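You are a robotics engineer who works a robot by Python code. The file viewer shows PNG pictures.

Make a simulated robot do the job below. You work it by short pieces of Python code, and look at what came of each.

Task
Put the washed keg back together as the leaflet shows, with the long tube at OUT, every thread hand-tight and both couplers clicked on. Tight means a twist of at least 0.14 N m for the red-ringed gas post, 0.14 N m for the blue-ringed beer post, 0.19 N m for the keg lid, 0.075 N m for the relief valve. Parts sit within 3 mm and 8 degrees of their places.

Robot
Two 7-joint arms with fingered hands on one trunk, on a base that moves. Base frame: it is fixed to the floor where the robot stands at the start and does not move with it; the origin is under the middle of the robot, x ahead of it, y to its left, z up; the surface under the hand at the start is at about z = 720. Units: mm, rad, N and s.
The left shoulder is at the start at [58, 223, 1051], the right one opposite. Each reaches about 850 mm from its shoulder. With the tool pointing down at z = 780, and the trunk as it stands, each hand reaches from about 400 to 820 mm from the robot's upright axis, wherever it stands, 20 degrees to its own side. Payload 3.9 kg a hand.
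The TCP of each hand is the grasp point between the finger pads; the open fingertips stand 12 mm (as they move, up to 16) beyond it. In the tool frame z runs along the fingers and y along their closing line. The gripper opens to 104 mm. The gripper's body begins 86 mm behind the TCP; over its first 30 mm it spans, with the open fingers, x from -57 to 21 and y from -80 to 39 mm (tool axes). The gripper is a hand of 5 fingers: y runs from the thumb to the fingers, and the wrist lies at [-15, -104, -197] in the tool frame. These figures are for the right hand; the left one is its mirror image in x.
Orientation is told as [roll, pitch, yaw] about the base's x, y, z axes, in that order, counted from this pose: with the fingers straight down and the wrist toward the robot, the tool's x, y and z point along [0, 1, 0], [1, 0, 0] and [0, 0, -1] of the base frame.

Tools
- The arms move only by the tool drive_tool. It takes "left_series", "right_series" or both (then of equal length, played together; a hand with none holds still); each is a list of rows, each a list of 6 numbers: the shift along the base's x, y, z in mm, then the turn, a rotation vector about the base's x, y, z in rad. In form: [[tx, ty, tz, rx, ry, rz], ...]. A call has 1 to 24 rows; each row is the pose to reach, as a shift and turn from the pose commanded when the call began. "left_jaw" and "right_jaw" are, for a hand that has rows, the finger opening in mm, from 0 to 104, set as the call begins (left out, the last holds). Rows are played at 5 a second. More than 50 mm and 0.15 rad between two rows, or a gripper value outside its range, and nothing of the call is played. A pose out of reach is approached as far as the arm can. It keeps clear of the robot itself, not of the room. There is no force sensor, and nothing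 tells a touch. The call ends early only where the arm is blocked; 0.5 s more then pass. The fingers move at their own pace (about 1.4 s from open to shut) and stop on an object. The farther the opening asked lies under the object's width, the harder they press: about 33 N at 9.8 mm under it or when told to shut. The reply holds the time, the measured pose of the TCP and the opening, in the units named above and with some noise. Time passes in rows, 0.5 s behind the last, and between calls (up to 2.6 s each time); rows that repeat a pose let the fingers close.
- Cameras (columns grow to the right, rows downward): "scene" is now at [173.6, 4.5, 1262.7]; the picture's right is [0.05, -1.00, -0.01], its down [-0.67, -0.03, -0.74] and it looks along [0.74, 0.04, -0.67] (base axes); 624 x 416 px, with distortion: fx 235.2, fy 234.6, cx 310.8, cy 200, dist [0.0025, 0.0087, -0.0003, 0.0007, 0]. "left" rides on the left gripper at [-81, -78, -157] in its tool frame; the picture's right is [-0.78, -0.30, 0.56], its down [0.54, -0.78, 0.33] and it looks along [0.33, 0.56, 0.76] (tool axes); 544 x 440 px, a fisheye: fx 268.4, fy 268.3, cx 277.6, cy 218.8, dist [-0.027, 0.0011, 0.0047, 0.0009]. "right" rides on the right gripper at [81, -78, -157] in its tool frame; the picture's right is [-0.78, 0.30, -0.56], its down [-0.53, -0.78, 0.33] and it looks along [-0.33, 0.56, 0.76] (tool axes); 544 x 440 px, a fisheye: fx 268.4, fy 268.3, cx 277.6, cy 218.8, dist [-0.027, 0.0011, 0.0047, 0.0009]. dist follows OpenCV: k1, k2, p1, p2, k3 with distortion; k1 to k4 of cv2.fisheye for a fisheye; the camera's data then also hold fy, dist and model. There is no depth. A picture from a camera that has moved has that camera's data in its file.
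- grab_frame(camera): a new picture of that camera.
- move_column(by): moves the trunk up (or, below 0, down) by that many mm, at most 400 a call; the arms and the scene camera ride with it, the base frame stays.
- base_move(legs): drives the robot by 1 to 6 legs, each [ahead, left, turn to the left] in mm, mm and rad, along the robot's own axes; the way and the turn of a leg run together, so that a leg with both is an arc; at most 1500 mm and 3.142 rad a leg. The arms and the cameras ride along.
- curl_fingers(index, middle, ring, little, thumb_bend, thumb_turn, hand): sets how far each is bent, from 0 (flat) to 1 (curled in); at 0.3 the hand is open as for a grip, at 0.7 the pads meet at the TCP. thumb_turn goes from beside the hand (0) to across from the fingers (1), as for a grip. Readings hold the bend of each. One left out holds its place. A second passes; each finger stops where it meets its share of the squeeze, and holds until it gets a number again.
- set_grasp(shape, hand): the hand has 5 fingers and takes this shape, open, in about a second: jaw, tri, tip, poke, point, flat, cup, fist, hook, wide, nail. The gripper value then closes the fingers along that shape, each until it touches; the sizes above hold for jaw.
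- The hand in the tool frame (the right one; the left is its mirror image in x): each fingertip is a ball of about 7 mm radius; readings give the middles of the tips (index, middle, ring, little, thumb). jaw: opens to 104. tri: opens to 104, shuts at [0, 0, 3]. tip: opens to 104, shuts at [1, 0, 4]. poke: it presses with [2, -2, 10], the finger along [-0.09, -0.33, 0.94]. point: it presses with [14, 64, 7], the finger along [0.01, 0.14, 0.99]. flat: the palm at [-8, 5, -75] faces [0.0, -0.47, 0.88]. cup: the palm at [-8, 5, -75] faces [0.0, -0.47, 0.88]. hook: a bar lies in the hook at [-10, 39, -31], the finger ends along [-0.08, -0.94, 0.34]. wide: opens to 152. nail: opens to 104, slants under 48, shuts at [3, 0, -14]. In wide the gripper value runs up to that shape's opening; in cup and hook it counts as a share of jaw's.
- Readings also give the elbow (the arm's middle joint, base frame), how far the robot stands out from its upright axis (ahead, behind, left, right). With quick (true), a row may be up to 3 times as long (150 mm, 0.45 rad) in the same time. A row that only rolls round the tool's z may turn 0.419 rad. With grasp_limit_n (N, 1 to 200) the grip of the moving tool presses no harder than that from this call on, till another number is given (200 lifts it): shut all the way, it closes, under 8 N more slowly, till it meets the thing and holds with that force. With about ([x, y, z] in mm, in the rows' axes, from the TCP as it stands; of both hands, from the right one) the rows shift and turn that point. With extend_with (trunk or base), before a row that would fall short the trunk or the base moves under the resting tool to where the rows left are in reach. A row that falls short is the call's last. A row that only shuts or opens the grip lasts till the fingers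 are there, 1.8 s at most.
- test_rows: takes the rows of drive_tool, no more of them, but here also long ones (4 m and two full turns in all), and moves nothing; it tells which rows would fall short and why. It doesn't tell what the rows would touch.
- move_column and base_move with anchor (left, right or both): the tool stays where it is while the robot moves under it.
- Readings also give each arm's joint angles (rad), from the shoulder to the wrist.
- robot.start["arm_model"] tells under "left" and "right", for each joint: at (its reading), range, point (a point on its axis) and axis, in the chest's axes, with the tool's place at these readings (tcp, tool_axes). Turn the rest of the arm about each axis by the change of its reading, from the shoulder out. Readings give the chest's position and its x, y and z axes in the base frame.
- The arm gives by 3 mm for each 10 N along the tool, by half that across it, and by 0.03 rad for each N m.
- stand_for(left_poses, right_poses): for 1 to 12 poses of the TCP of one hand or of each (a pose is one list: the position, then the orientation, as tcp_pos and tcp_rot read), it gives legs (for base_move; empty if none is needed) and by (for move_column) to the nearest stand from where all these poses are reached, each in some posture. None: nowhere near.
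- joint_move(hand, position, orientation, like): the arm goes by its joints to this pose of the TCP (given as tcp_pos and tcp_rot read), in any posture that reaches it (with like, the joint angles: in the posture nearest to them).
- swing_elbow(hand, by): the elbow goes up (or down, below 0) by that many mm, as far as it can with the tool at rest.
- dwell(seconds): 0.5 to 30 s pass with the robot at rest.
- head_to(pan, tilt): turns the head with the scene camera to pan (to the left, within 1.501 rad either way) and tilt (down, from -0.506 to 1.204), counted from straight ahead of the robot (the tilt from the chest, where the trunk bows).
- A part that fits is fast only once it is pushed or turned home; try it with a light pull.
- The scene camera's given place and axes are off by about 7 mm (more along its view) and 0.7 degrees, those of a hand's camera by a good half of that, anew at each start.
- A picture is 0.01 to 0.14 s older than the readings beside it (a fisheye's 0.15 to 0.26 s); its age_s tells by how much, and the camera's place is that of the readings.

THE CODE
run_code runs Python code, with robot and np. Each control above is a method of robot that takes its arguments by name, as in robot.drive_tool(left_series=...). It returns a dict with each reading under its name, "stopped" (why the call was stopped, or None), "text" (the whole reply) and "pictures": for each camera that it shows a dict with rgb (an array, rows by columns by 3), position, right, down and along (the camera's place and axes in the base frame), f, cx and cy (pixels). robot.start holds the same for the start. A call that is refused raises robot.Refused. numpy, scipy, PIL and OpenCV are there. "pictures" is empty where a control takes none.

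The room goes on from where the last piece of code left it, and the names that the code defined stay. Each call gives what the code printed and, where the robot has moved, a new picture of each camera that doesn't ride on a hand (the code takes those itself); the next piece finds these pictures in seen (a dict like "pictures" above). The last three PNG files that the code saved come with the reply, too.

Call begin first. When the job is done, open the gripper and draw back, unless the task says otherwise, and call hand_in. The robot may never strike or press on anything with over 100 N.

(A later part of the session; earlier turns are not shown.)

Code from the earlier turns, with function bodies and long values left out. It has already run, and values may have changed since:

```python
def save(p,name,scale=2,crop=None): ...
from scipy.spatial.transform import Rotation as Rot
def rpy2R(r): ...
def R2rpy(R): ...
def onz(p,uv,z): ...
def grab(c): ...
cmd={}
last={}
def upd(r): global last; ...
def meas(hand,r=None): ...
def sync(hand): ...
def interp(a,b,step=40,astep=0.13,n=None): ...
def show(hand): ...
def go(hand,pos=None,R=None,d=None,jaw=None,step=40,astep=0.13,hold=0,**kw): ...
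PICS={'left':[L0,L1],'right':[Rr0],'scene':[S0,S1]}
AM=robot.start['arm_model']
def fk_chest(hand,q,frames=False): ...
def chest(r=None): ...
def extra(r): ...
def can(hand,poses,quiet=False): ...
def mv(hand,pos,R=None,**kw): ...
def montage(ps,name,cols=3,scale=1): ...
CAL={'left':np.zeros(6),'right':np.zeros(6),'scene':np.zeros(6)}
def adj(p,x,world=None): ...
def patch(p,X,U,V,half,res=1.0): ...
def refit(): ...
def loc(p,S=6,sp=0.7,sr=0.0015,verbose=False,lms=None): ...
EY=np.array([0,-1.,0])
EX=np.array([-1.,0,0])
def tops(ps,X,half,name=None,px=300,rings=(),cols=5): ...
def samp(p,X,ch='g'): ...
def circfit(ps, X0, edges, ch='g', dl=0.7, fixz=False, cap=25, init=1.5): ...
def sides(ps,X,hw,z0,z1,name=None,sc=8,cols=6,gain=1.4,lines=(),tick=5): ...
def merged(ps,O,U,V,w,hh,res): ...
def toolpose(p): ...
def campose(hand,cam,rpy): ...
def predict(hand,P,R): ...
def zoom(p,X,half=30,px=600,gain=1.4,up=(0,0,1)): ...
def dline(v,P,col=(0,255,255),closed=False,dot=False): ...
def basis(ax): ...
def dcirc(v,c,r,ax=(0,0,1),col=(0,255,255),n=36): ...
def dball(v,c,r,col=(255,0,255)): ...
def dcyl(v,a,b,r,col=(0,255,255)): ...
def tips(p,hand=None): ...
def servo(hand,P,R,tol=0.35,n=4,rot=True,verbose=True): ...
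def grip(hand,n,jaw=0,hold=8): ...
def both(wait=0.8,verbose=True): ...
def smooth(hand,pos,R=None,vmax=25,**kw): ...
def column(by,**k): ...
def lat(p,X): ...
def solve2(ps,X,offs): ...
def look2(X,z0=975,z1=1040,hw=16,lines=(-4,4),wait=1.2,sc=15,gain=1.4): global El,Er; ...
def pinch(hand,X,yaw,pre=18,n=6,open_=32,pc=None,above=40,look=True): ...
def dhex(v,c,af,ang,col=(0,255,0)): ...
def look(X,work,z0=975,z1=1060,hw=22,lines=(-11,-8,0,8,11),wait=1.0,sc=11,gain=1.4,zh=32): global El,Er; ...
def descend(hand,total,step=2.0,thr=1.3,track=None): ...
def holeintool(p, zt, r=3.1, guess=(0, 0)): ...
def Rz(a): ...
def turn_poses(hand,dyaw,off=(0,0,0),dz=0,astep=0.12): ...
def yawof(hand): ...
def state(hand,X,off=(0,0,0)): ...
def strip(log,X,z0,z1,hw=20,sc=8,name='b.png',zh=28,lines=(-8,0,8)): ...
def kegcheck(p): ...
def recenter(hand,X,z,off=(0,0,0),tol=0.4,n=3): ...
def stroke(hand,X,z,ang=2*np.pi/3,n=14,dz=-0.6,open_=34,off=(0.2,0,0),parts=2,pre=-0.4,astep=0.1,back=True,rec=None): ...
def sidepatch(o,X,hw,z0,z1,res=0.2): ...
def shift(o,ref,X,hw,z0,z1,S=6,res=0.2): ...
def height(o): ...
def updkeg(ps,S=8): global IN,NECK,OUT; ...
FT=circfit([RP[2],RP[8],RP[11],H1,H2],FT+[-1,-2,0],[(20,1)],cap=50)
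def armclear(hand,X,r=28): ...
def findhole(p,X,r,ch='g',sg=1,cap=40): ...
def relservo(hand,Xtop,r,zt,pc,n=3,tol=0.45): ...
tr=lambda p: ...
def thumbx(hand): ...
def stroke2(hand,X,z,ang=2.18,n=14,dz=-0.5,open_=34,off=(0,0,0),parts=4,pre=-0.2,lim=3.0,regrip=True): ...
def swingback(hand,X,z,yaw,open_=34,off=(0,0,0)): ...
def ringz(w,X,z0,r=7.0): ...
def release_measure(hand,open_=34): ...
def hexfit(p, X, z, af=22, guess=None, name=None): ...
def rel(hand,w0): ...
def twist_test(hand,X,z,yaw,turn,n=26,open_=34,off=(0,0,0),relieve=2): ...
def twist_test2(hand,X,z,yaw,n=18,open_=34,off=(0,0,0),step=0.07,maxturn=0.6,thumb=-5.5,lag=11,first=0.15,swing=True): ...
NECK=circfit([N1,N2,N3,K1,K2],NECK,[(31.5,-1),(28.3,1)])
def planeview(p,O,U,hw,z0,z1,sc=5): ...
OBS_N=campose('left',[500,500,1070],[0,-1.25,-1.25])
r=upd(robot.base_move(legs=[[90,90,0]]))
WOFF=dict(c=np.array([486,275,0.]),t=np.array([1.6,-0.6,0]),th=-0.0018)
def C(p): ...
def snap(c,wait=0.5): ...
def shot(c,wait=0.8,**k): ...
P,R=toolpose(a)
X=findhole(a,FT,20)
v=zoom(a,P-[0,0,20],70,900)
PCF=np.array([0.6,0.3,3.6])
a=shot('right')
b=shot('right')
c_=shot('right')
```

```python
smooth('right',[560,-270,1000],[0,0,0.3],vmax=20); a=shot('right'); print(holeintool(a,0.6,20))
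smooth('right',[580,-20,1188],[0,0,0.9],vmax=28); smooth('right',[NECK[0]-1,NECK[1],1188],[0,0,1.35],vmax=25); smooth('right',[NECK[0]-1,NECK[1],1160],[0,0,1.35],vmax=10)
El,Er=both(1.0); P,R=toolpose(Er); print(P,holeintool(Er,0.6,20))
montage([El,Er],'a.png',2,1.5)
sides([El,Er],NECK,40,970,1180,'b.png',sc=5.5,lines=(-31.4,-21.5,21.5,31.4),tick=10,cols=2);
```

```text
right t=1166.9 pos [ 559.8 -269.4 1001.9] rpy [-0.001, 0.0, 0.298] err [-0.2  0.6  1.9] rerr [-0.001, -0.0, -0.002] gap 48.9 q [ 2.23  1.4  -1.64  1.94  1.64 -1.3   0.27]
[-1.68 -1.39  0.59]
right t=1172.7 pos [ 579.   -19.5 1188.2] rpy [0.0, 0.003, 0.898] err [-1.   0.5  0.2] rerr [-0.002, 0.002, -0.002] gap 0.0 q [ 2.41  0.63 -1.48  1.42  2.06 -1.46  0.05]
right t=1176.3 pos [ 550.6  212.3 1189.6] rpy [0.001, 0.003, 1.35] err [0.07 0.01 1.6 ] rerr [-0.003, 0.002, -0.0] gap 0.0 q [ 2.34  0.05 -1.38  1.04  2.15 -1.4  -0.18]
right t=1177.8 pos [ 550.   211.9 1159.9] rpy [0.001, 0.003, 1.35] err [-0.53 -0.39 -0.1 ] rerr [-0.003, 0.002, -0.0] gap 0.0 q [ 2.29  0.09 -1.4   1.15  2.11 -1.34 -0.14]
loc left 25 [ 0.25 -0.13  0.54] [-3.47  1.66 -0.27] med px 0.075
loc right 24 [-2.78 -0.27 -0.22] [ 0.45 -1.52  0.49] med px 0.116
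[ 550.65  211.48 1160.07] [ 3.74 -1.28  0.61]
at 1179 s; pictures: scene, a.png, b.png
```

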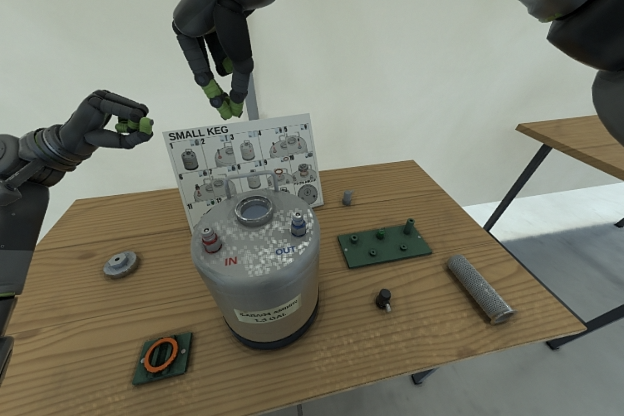

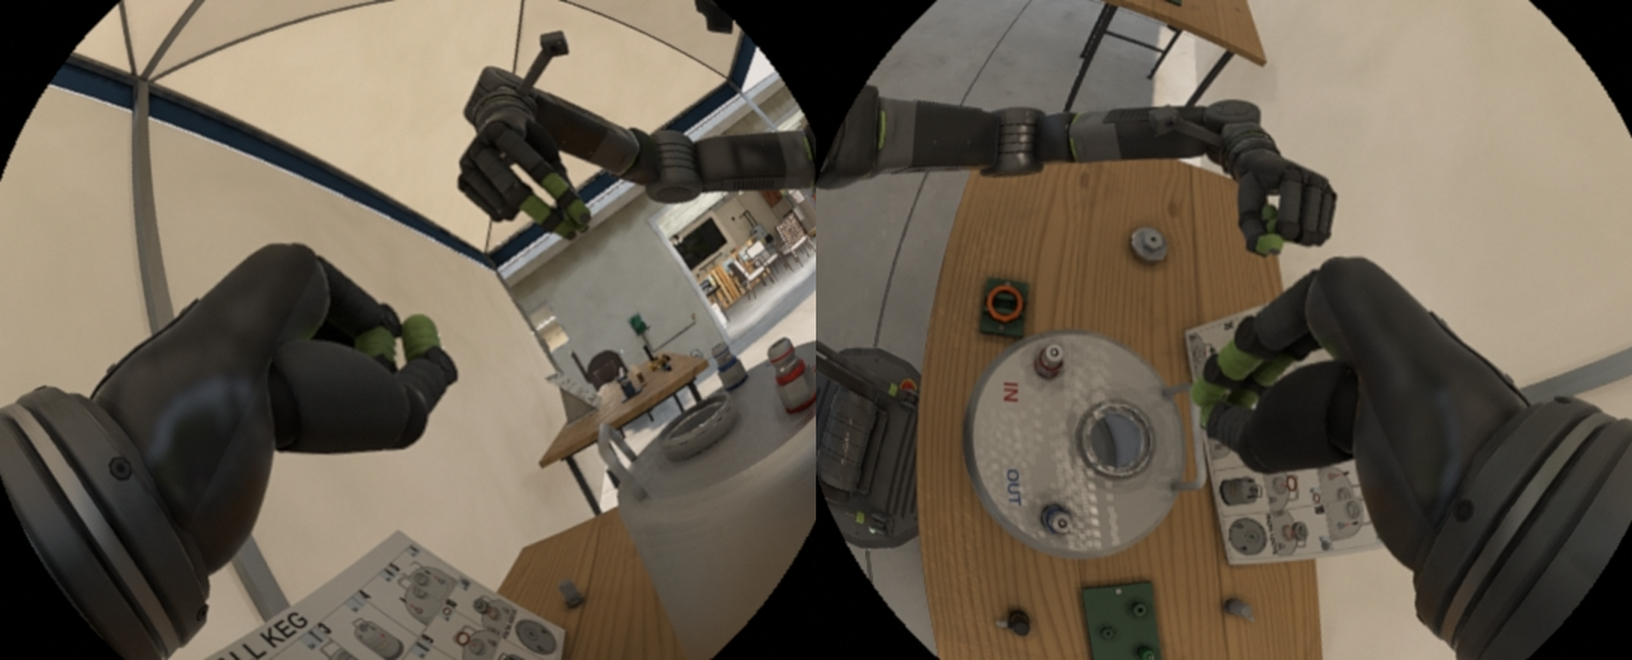

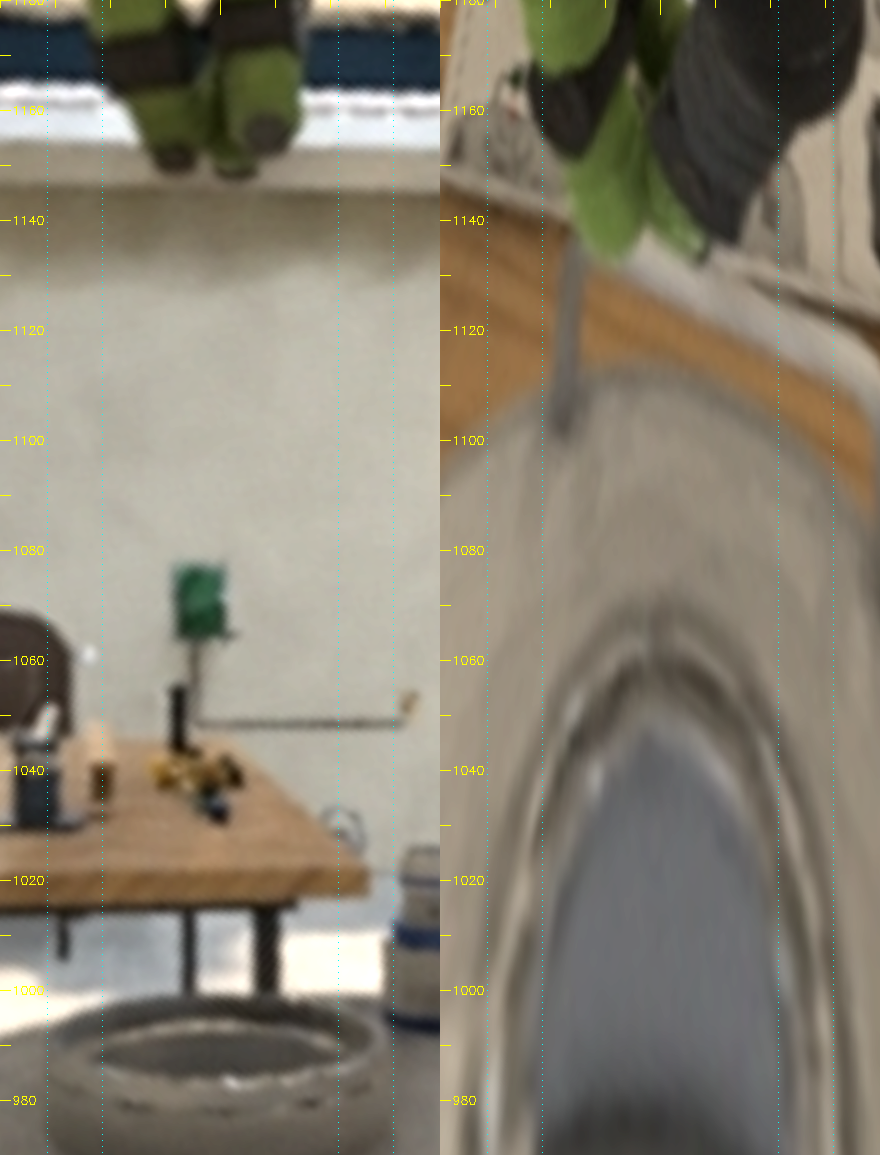

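```python
import inspect
p=shot('scene')
save(p['rgb'],'a.png') if False else None
print(p.keys())
print(last.keys() if isinstance(last,dict) else type(last))
```

```text
dict_keys(['position', 'right', 'down', 'along', 'f', 'cx', 'cy', 'fy', 'dist', 'model', 'age_s', 'rgb', 'read', 'cam', 'woff', 'cal', 'loc', 'nlm', 'dx'])
dict_keys(['stopped', 'text', 'time_s', 'left_tcp_pos', 'left_tcp_rot', 'left_finger_gap', 'left_shape', 'left_bend', 'left_fingertips', 'left_joint angles', 'left_elbow', 'right_tcp_pos', 'right_tcp_rot', 'right_finger_gap', 'right_shape', 'right_bend', 'right_fingertips', 'right_joint angles', 'right_elbow', 'trunk travel left (down, up)', 'robot x, y, heading', 'stands out', 'chest position', 'chest axes', 'head pan, tilt'])
at 1180 s; pictures: scene
```

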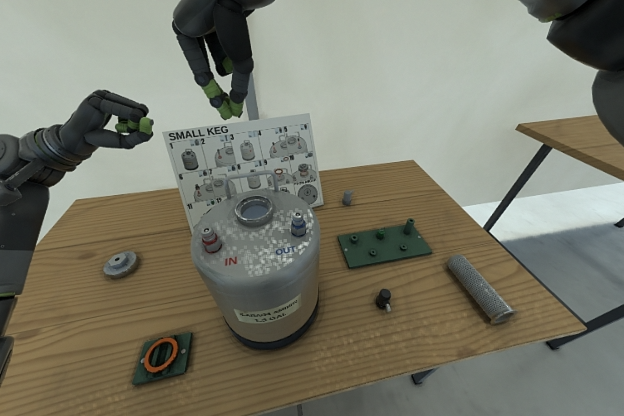

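```python
p=shot('scene')
print(onz(p,(455,262),742), onz(p,(501,315),748))
mv('right',[560,20,1160],[0,0,1.35],jaw=80,step=35)
mv('right',[540,-200,1020],[0,0,1.3],step=35)
for y in (1.0,1.3,1.57,1.8):
    print(y,can('right',[([530,-290,900],[0,0,y]),([520,-295,745],[0,0,y])]))
a=shot('right',verbose=True); save(a,'a.png',2)
```

```text
[ 633.02 -253.08  742.  ] [ 500.44 -291.45  748.  ]
right t=1182.1 pos [ 558.1   19.9 1160. ] rpy [0.001, 0.002, 1.348] err [-1.9 -0.1  0. ] rerr [-0.002, 0.001, -0.002] gap 79.0 q [ 2.25  0.57 -1.35  1.41  2.18 -1.48 -0.3 ]
right t=1184.9 pos [ 540.4 -200.8 1021. ] rpy [0.002, -0.004, 1.303] err [ 0.4 -0.8  1. ] rerr [0.004, 0.001, 0.003] gap 79.0 q [ 1.94  1.2  -1.33  1.7   2.15 -1.49 -0.68]
1.0 True
1.3 True
1.57 True
1.8 True
loc right 49 [-1.15  2.49 -0.92] [ 1.08 -2.51  1.43] med px 0.085
at 1186 s; pictures: scene, a.png
```

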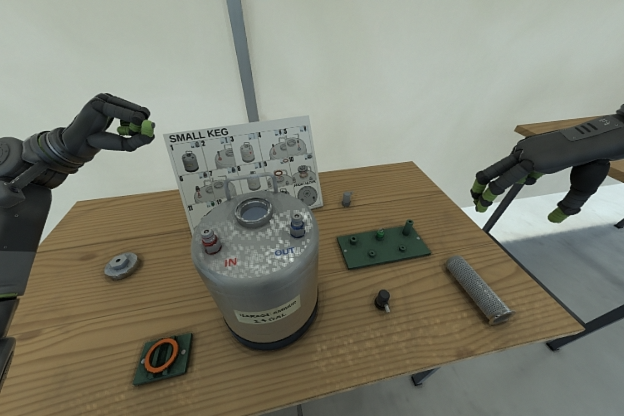

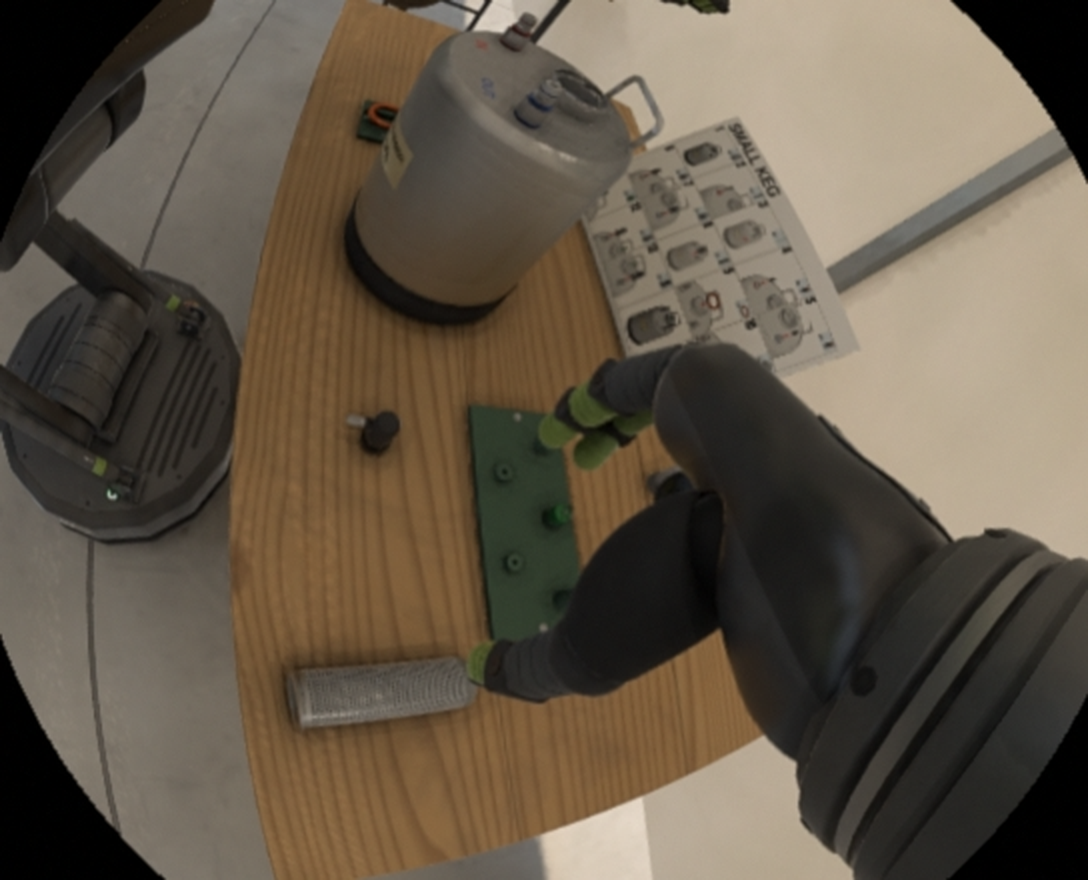

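```python
mv('right',[555,-275,880],[0,0,1.8],step=30)
a=shot('right',verbose=True); s=shot('scene',0)
A=np.array([490,-294,748.4]); B=np.array([638,-252,742.0])
ims=[]
for p_ in (a,s):
    im=patch(p_,np.array([560,-275,745.]),EY,EX,110,0.3)[:730,:730].copy(); ims.append(im)
montage(ims,'b.png',2); save(a,'a.png',2); print(EY,EX)
```

```text
right t=1187.4 pos [ 552.3 -276.1  879.4] rpy [0.001, -0.009, 1.798] err [-2.7 -1.1 -0.6] rerr [0.009, 0.003, -0.002] gap 79.0 q [ 1.65  1.17 -1.4   1.41  2.18 -1.64 -1.51]
loc right 44 [-1.04  3.35  0.32] [2.26 0.07 0.69] med px 0.063
[ 0. -1.  0.] [-1.  0.  0.]
at 1188 s; pictures: scene, b.png, a.png
```

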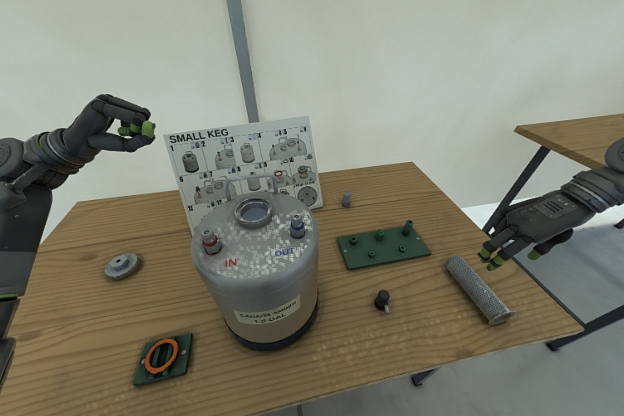

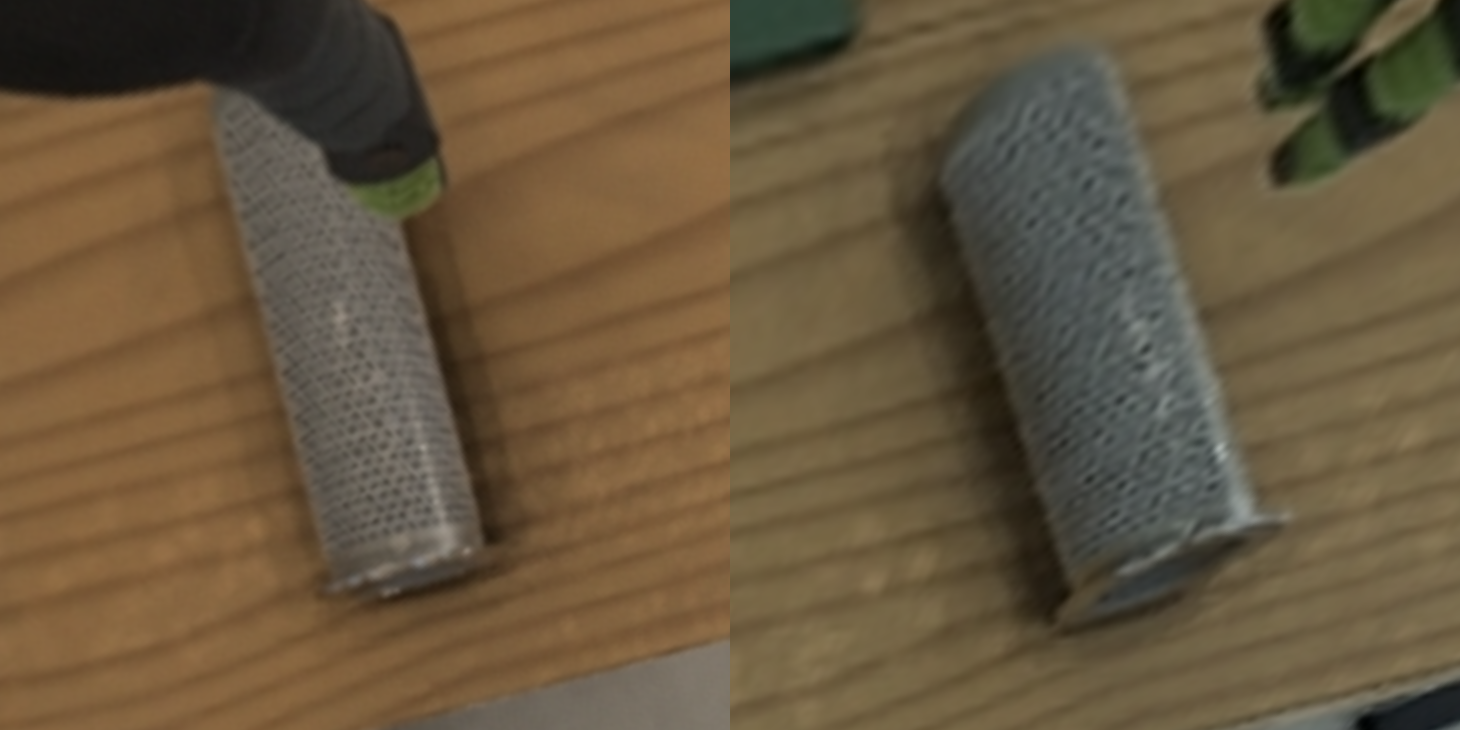

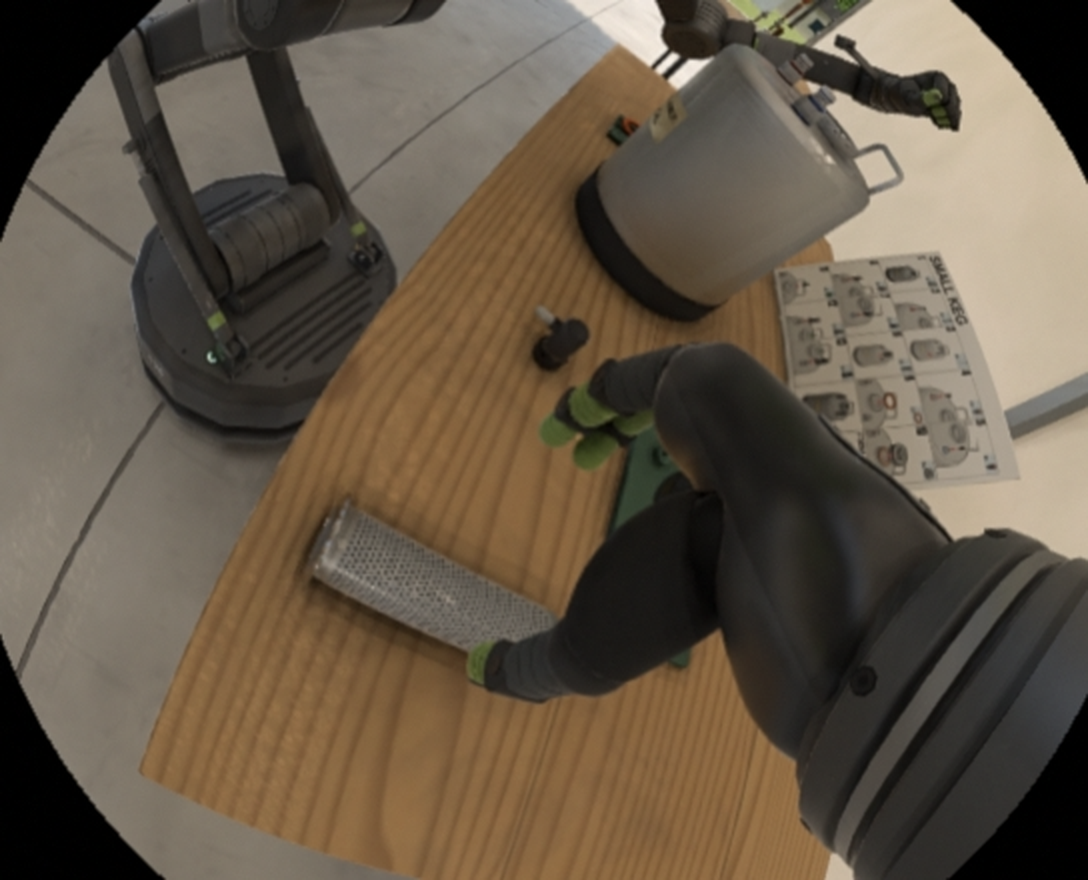

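```python
az=np.radians(13.8)
FA=np.array([498.8,-288.2,748.4]); FB=FA+153.9*np.array([np.cos(az),np.sin(az),0]); FB[2]=742.0
u=(FB-FA)/np.linalg.norm(FB-FA); G=FA+60*u
xx=-u; yy=np.cross([0,0,-1.],xx); yy/=np.linalg.norm(yy); zz=np.cross(xx,yy); Rg=np.c_[xx,yy,zz]; print(R2rpy(Rg),G)
PCT=np.array([0.5,0,3.7])
Pg=G-Rg@(PCT-[0,0,3.0])
print([ (j['range']) for j in robot.start['arm_model']['right']['joints']] if 'joints' in robot.start['arm_model']['right'] else robot.start['arm_model']['right'])
print(can('right',[(Pg+[0,0,50],Rg),(Pg,Rg)]))
mv('right',Pg+[0,0,45],Rg,jaw=76,step=25)
a=servo('right',Pg+[0,0,45],Rg,tol=0.6,n=2)
s=shot('scene',0)
ims=[]
for p_ in (a,s):
    v=zoom(p_,G,95,700); dcyl(v,FA,FB,21.5); dcirc(v,FA,27.9,u,(255,255,0)); ims.append(v)
montage(ims,'b.png',2)
```

```text
[0.04 0.   1.81] [ 557.02 -273.9   745.91]
{'at': [1.29311, 0.87458, -0.69796, 2.02511, -2.16142, 1.74585, -2.34084], 'range': [[-1.15192, 2.96706], [-0.40143, 2.56563], [-2.56563, 2.56563], [0.03491, 2.51327], [-2.86234, 2.86234], [-2.00713, 2.00713], [-3.00197, 3.00197]], 'point': [[37.8, -153.1, 0.4], [37.8, -222.6, 0.5], [98.4, -298.1, -16.7], [253.6, -465.8, -44.6], [303.9, -407.5, 17.4], [374.4, -262.0, 144.5], [414.4, -262.1, 106.8]], 'axis': [[-0.0001, -1.0, 0.0004], [-0.2722, -0.0003, -0.9622], [0.6171, -0.7673, -0.1743], [-0.3907, -0.491, 0.7786], [0.3429, 0.7073, 0.6181], [-0.492, 0.6958, -0.5232], [0.7282, -0.0004, -0.6853]], 'slides': [False, False, False, False, False, False, False], 'tcp': [510.7, -247.2, -32.3], 'tool_axes': [[-0.0001, 1.0, -0.0006], [0.9856, 0.0002, 0.1692], [0.1692, -0.0006, -0.9856]]}
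True
right t=1189.4 pos [ 555.4 -274.4  792. ] rpy [0.041, -0.003, 1.811] err [-2.13 -0.63  0.41] rerr [0.003, 0.0, -0.001] gap 76.2 q [ 1.51  1.11 -1.47  1.34  2.15 -1.52 -1.63]
servo 0 nlm 51 e [ 0.2  -2.79 -0.4 ] er [-3.81  0.38  3.03]
servo 1 nlm 51 e [ 0.14  0.17 -0.22] er [-3.82  0.17  3.1 ]
servo 2 nlm 51 e [ 0.32  0.59 -0.34] er [ 4.95 -0.75 -5.76]
at 1192 s; pictures: scene, b.png
```

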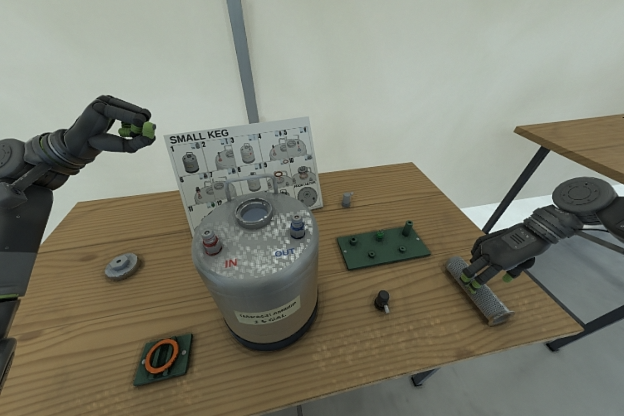

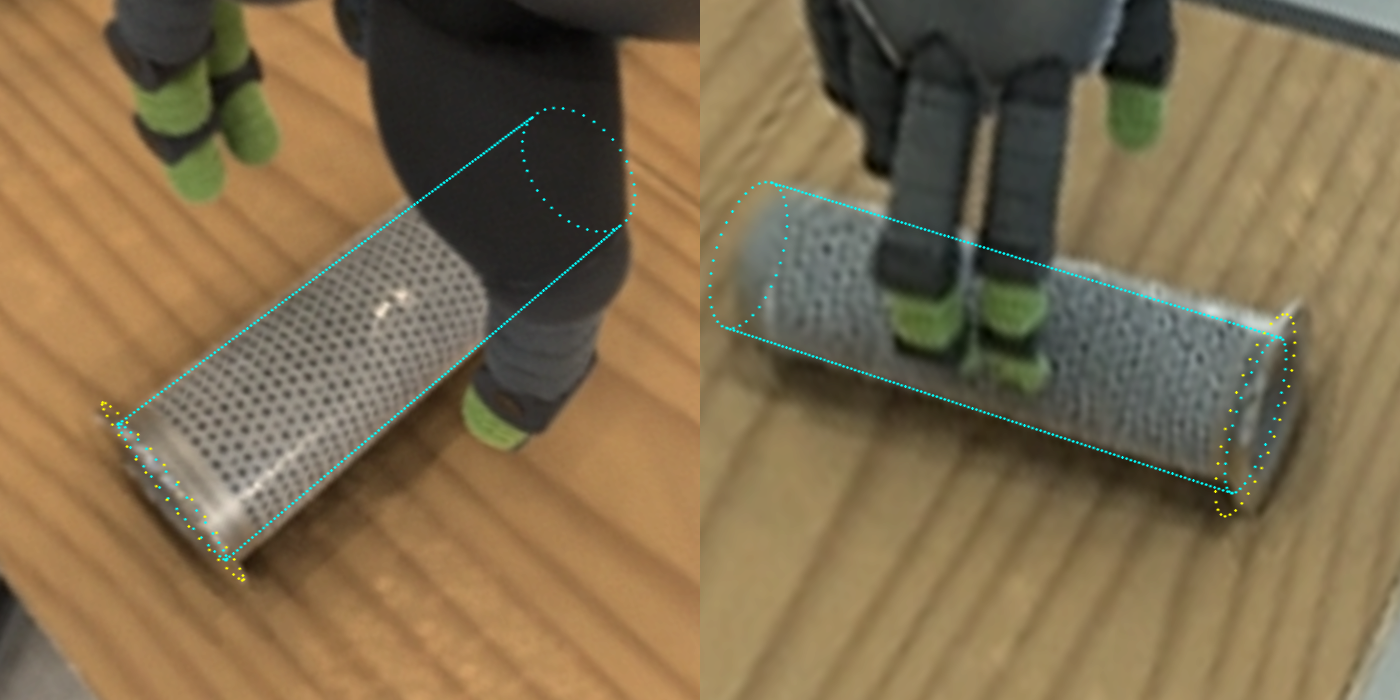

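```python
def Rcup(al):
    x=np.array([0,0,1.]); z=np.array([np.cos(al),np.sin(al),0]); return np.c_[x,np.cross(z,x),z]
for al in (0.3,0.6,0.9,1.2):
    print(al, can('right',[(Pg+[0,0,150],Rg),([560,-280,900],rpy2R([0,0,0.6])),([560,-280,900],Rcup(al)),([560,-280,812],Rcup(al))]))
go('right',d=[0,0,-45],step=12,jaw=62)
a=servo('right',Pg,Rg,tol=0.6,n=2,rot=False)
go('right',jaw=50,hold=3,verbose=False)
grip('right',15)
a=shot('right'); P,R=toolpose(a); print(P,tips(a)[[0,1,4]]-G)
go('right',d=[0,0,25],step=8)
b=shot('right'); s=shot('scene',0)
ims=[]
for p_,dz in ((a,0),(b,25),(s,25)):
    v=zoom(p_,G+[0,0,dz],95,600); dcyl(v,FA+[0,0,dz],FB+[0,0,dz],21.5); dcirc(v,FA+[0,0,dz],27.9,u,(255,255,0)); ims.append(v)
montage(ims,'b.png',3); print(last['right_fingertips'])
```

```text
0.3 True
right hand would fall short: row 3, 4 (row 3: joint 3, 5 at its end (1 is at the shoulder); short by 2.0 mm and 0.611 rad; another posture of the arm reaches the last pose; with extend_with the robot looks for a place from which the rows are in reach)
0.6 False
right hand would fall short: row 3, 4 (row 3: joint 3, 5 at its end (1 is at the shoulder); short by 1.0 mm and 0.559 rad; another posture of the arm reaches the last pose; with extend_with the robot looks for a place from which the rows are in reach)
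0.9 False
right hand would fall short: row 3, 4 (row 3: joint 3, 5 at its end (1 is at the shoulder); short by 2.0 mm and 0.733 rad; another posture of the arm reaches the last pose; with extend_with the robot looks for a place from which the rows are in reach)
1.2 False
right t=1193.4 pos [ 556.  -276.3  746.9] rpy [0.042, 0.008, 1.818] err [-1.87  0.09  0.94] rerr [-0.0, -0.002, 0.0] gap 61.5 q [ 1.42  1.08 -1.48  1.29  2.12 -1.46 -1.7 ]
servo 0 nlm 0 e [-1.42  4.48 -1.32] er [ 7.23 -0.16 -2.94]
servo 1 nlm 0 e [ 0.4  -0.21  0.68] er [ 6.02  1.46 -2.8 ]
servo 2 nlm 2 e [ 0.53 -0.84  0.4 ] er [ 5.14  0.3  -7.28]
gap 37.3 [[8.5, 24.7, 3.6], [-7.3, 26.2, 4.5], [-25.0, -3.8, -65.2], [-37.2, -4.8, -71.1], [0.3, -27.5, 2.6]] [0.56, 0.56, 1.0, 1.0, 0.55, 1.0]
[ 557.13 -272.9   746.11] [[-14.32  22.81  -3.17]
 [  0.58  28.12  -4.73]
 [  6.48 -25.77  -2.25]]
right t=1202.6 pos [ 557.3 -272.2  770.2] rpy [0.042, 0.008, 1.818] err [ 0.45 -0.07 -0.12] rerr [-0.0, -0.002, 0.0] gap 36.9 q [ 1.45  1.09 -1.45  1.33  2.12 -1.49 -1.65]
[[8.5, 24.7, 3.6], [-7.3, 26.2, 4.5], [-25.0, -3.8, -65.2], [-37.2, -4.8, -71.1], [0.8, -27.8, 3.4]]
at 1203 s; pictures: scene, b.png
```

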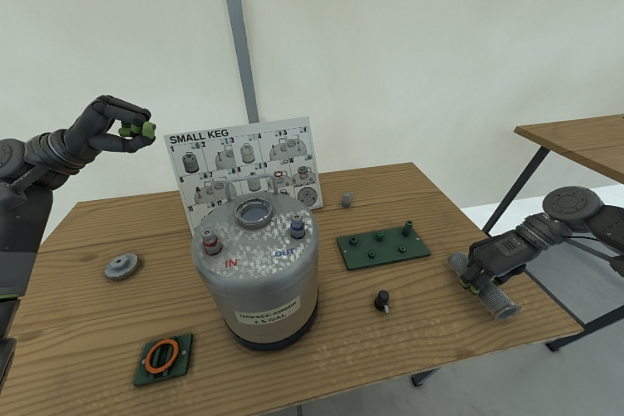

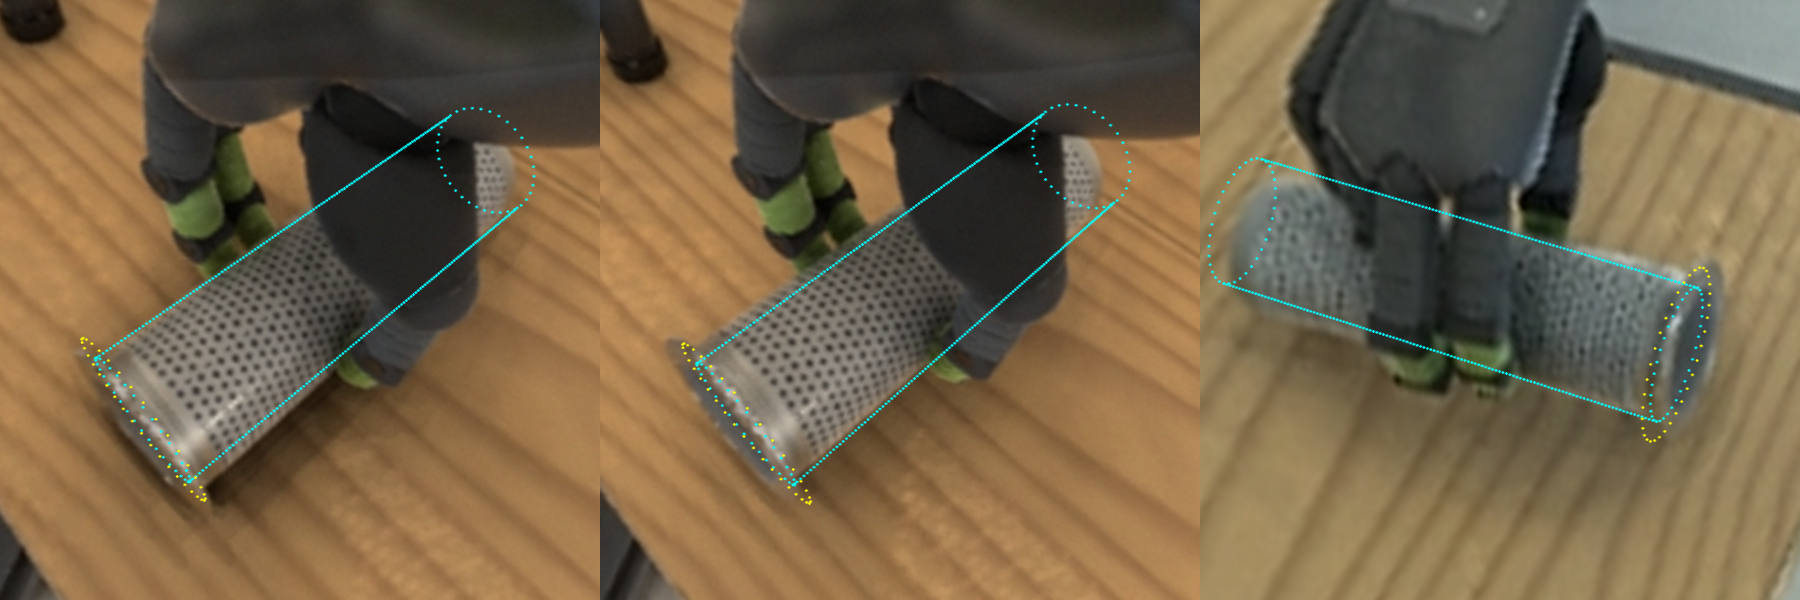

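```python
P0=cmd['right'][0].copy(); R0_=cmd['right'][1].copy()
for al in (-0.3,0.0,0.3,0.6):
    print(al,'direct', can('right',[(P0+[0,0,70],R0_),([570,-280,850],Rcup(al)),([570,-280,812],Rcup(al))]))
    print(al,'via', can('right',[(P0+[0,0,70],R0_),([560,-280,850],rpy2R([0,0,0.6])),([570,-280,850],Rcup(al)),([570,-280,812],Rcup(al))]))
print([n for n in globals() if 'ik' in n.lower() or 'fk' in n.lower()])
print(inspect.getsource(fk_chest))
```

```text
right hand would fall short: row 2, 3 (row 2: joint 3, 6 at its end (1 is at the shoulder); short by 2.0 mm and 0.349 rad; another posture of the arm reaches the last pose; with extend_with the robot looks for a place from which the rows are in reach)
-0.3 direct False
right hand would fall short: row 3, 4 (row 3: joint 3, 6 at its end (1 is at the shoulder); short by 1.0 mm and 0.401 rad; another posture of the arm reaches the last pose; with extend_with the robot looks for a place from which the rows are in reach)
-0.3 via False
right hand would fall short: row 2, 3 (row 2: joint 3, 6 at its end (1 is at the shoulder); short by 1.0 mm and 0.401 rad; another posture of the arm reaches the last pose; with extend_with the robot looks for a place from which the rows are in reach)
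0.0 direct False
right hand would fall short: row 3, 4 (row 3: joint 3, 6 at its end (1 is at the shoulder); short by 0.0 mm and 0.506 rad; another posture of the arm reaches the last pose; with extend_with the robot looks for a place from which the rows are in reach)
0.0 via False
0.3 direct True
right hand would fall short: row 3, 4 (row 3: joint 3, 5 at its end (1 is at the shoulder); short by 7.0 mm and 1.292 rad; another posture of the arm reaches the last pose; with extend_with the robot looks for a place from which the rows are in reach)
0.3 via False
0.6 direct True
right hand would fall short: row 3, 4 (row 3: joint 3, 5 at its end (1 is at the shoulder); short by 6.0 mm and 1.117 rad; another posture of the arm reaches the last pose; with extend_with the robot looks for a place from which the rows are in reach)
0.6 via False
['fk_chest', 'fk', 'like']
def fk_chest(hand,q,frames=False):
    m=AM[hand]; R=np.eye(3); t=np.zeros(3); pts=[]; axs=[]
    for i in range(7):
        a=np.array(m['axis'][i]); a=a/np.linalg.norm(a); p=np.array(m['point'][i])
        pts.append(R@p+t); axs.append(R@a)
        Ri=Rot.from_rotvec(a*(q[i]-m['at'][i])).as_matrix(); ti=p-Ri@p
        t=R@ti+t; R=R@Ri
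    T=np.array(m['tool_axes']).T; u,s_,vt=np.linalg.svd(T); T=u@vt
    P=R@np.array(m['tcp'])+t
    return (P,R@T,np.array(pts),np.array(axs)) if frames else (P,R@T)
at 1203 s; pictures: scene
```

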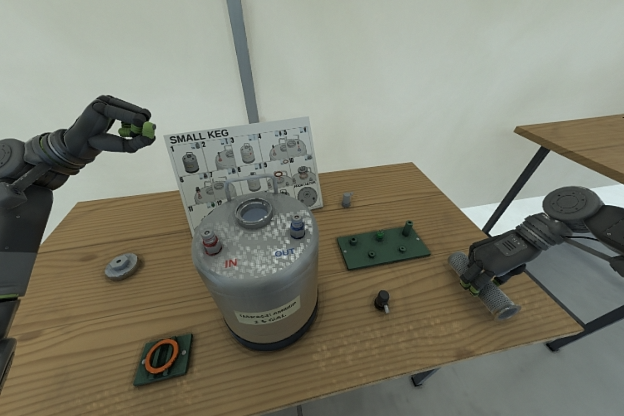

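```python
def fkb(hand,q):
    c,Cc=chest(); P,R,pts,axs=fk_chest(hand,q,True); return c+Cc@P,Cc@R,c+pts@Cc.T,axs@Cc.T
q0=np.array(last['right_joint angles']); print(fkb('right',q0)[0],meas('right')[0])
def simpath(hand,poses,q=None,verbose=True):
    q=np.array(last[hand+'_joint angles']) if q is None else np.array(q); rng=np.array(AM[hand]['range']); cur=cmd[hand]; out=[]; mm=9
    for P1,R1 in poses:
        R1=rpy2R(R1) if np.shape(R1)==(3,) else R1; P1=np.array(P1,float)
        for P_,R_ in interp(cur,(P1,R1),10,0.04):
            for it in range(3):
                P,R,pts,axs=fkb(hand,q); J=np.r_[np.cross(axs,P-pts).T/300,axs.T]
                e=np.r_[(P_-P)/300,Rot.from_matrix(R_@R.T).as_rotvec()]
                q=q+J.T@np.linalg.solve(J@J.T+1e-4*np.eye(6),e)
            mm=min(mm,np.minimum(q-rng[:,0],rng[:,1]-q).min())
        cur=(P1,R1); P,R,pts,axs=fkb(hand,q)
        if verbose: print('   q',np.round(q,2),'margin',round(mm,2),'elbow',np.round(pts[3]),'wrist',np.round(pts[5]))
    return q
for al in (0.3,0.6,0.9,1.2,1.5,1.8):
    print(al, can('right',[(P0+[0,0,70],R0_),([570,-280,850],Rcup(al)),([570,-280,812],Rcup(al))],quiet=True))
    simpath('right',[([570,-280,850],Rcup(al)),([570,-280,812],Rcup(al))])
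```

```text
[ 553.18 -272.94  772.51] [ 557.  -272.6  770.5]
0.3 True
   q [ 0.54  1.34 -1.18  2.2   5.48 -1.34 -2.68] margin -2.62 elbow [ 186. -449.  978.] wrist [ 351. -239.  835.]
   q [ 0.51  1.27 -1.21  2.09  5.4  -1.34 -2.62] margin -2.62 elbow [ 190. -441.  955.] wrist [ 351. -239.  797.]
0.6 True
   q [ 0.58  1.5  -1.25  2.1   5.22 -0.99 -2.35] margin -2.36 elbow [ 167. -459. 1023.] wrist [ 348. -305.  835.]
   q [ 0.55  1.41 -1.28  2.    5.14 -1.02 -2.31] margin -2.36 elbow [ 176. -454.  997.] wrist [ 348. -305.  797.]
0.9 True
   q [ 0.64  1.55 -1.28  1.92  4.73 -0.75 -1.85] margin -1.86 elbow [ 161. -461. 1040.] wrist [ 366. -370.  835.]
   q [ 0.61  1.46 -1.31  1.83  4.67 -0.81 -1.83] margin -1.86 elbow [ 172. -458. 1014.] wrist [ 366. -370.  797.]
1.2 True
   q [ 0.75  1.5  -1.29  1.68  4.06 -0.75 -1.2 ] margin -1.2 elbow [ 171. -460. 1029.] wrist [ 401. -426.  835.]
   q [ 0.71  1.42 -1.32  1.59  4.05 -0.81 -1.23] margin -1.2 elbow [ 183. -455. 1006.] wrist [ 401. -426.  797.]
1.5 True
   q [ 0.89  1.38 -1.32  1.4   3.55 -0.98 -0.73] margin -0.69 elbow [ 201. -452. 1004.] wrist [ 452. -469.  835.]
   q [ 0.84  1.31 -1.34  1.3   3.57 -1.04 -0.79] margin -0.71 elbow [ 213. -445.  983.] wrist [ 452. -469.  797.]
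1.8 True
   q [ 1.02  1.2  -1.32  1.06  3.25 -1.35 -0.49] margin -0.38 elbow [ 252. -432.  975.] wrist [ 513. -496.  835.]
   q [ 0.98  1.12 -1.33  0.94  3.26 -1.4  -0.55] margin -0.39 elbow [ 265. -420.  954.] wrist [ 513. -496.  797.]
at 1203 s; pictures: scene
```

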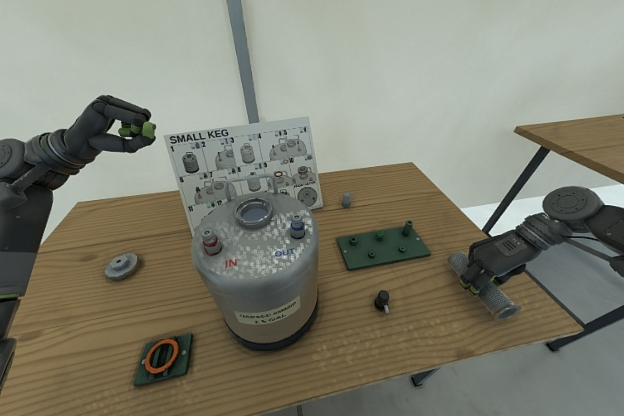

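```python
smooth('right',[565,-275,845],vmax=20)
Ra=cmd['right'][1].copy(); Rb=Rcup(1.7); rv=Rot.from_matrix(Rb@Ra.T).as_rotvec(); print(np.linalg.norm(rv))
for t in (0.5,1.0):
    smooth('right',[565,-275,845],Rot.from_rotvec(rv*t).as_matrix()@Ra)
    print(last['right_fingertips'],last['right_elbow'])
    assert last['right_finger_gap']>33
a=shot('right',verbose=True); s=shot('scene',0); save(a,'a.png',2)
```

```text
right t=1205.2 pos [ 565.  -274.8  844.9] rpy [0.041, 0.007, 1.816] err [ 0.   0.2 -0.1] rerr [0.001, -0.003, -0.002] gap 37.2 q [ 1.61  1.1  -1.44  1.33  2.15 -1.63 -1.56]
2.144787615256301
right t=1209.7 pos [ 564.5 -274.9  845.4] rpy [0.804, -0.355, 0.978] err [-0.5  0.1  0.4] rerr [0.001, -0.002, 0.002] gap 37.0 q [ 1.29  1.   -1.24  0.83  2.63 -1.75 -1.03]
[[8.5, 24.7, 3.6], [-7.9, 25.6, 2.6], [-25.0, -3.8, -65.2], [-37.2, -4.8, -71.1], [-0.1, -28.0, 3.4]] [321.5, -403.0, 985.1]
right t=1214.5 pos [ 562.8 -276.2  845.2] rpy [1.572, -0.003, 0.128] err [-2.2 -1.2  0.2] rerr [0.002, -0.003, -0.001] gap 36.8 q [ 0.32  0.94 -0.06  1.23  2.54 -1.29 -0.1 ]
[[8.5, 24.7, 3.6], [-9.6, 25.8, 2.9], [-25.0, -3.8, -65.2], [-37.2, -4.8, -71.1], [-0.1, -28.0, 3.4]] [197.2, -399.9, 870.1]
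loc right 32 [-0.98  2.94  1.  ] [-1.11  2.35  0.09] med px 0.111
at 1215 s; pictures: scene, a.png
```

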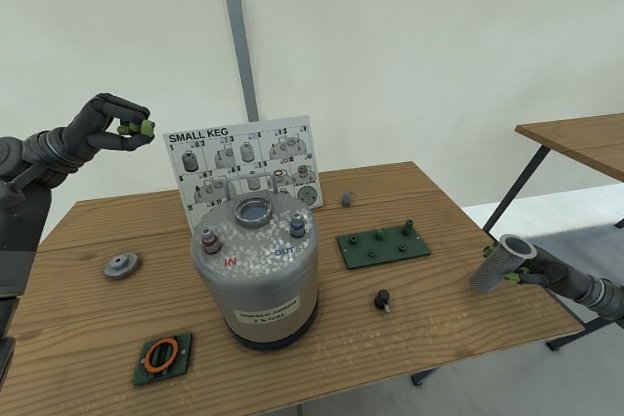

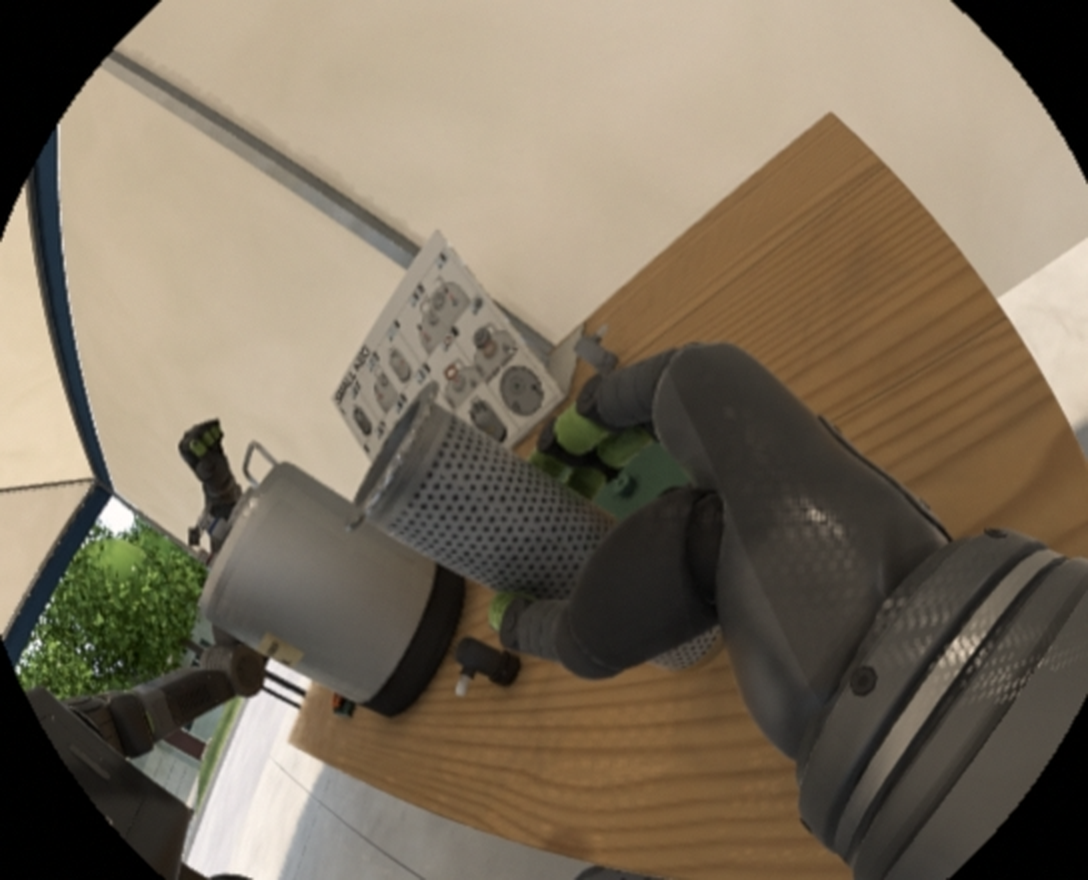

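```python
P,R=toolpose(a); print(P)
X=P+R@[0,0,1]
sides([a,s],X,50,715,925,'b.png',sc=4,cols=2,lines=(-21.5,0,21.5),tick=10)
for p_ in (a,s):
    d=X-p_['position']; print(np.degrees(np.arctan2(d[1],d[0])))
```

```text
[ 563.2  -274.09  845.4 ]
71.98627455082831
-50.59379265823713
at 1215 s; pictures: b.png
```

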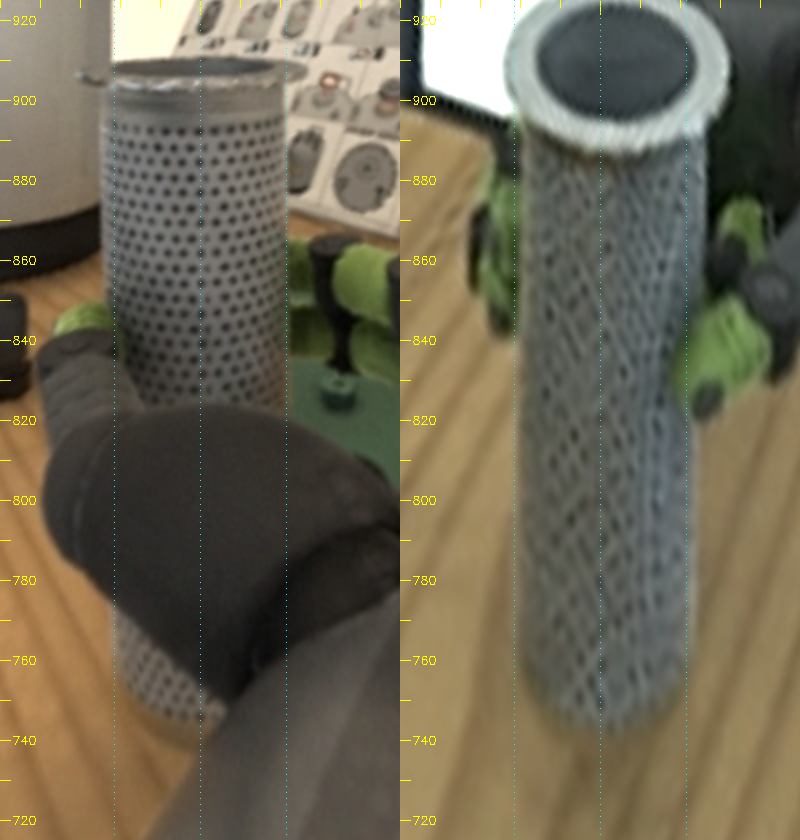

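```python
e=solve2([a,s],X,[-1.7-1.0,4-1.5]); print('top-bottom offset',e)
rvv=np.cross(np.r_[e,150]/np.linalg.norm(np.r_[e,150]),[0,0,1.]); print(rvv)
go('right',R=Rot.from_rotvec(rvv).as_matrix()@cmd['right'][1],verbose=False)
smooth('right',cmd['right'][0]+[0,0,-28],vmax=8)
a=shot('right',verbose=True); s=shot('scene',0); P,R=toolpose(a); print(P)
sides([a,s],X,50,700,900,'b.png',sc=4.5,cols=2,lines=(-21.5,0,21.5),tick=10)
```

```text
top-bottom offset [-2.95 -0.35]
[-0.    0.02  0.  ]
right t=1217.5 pos [ 561.9 -275.7  817.5] rpy [1.573, 0.019, 0.13] err [-3.1 -0.7  0.5] rerr [0.002, -0.001, 0.001] gap 37.1 q [ 0.33  0.86 -0.01  1.16  2.43 -1.36 -0.09]
loc right 38 [-1.03  1.51 -1.09] [-0.12 -1.08  0.09] med px 0.124
[ 562.35 -274.76  815.84]
at 1218 s; pictures: scene, b.png
```

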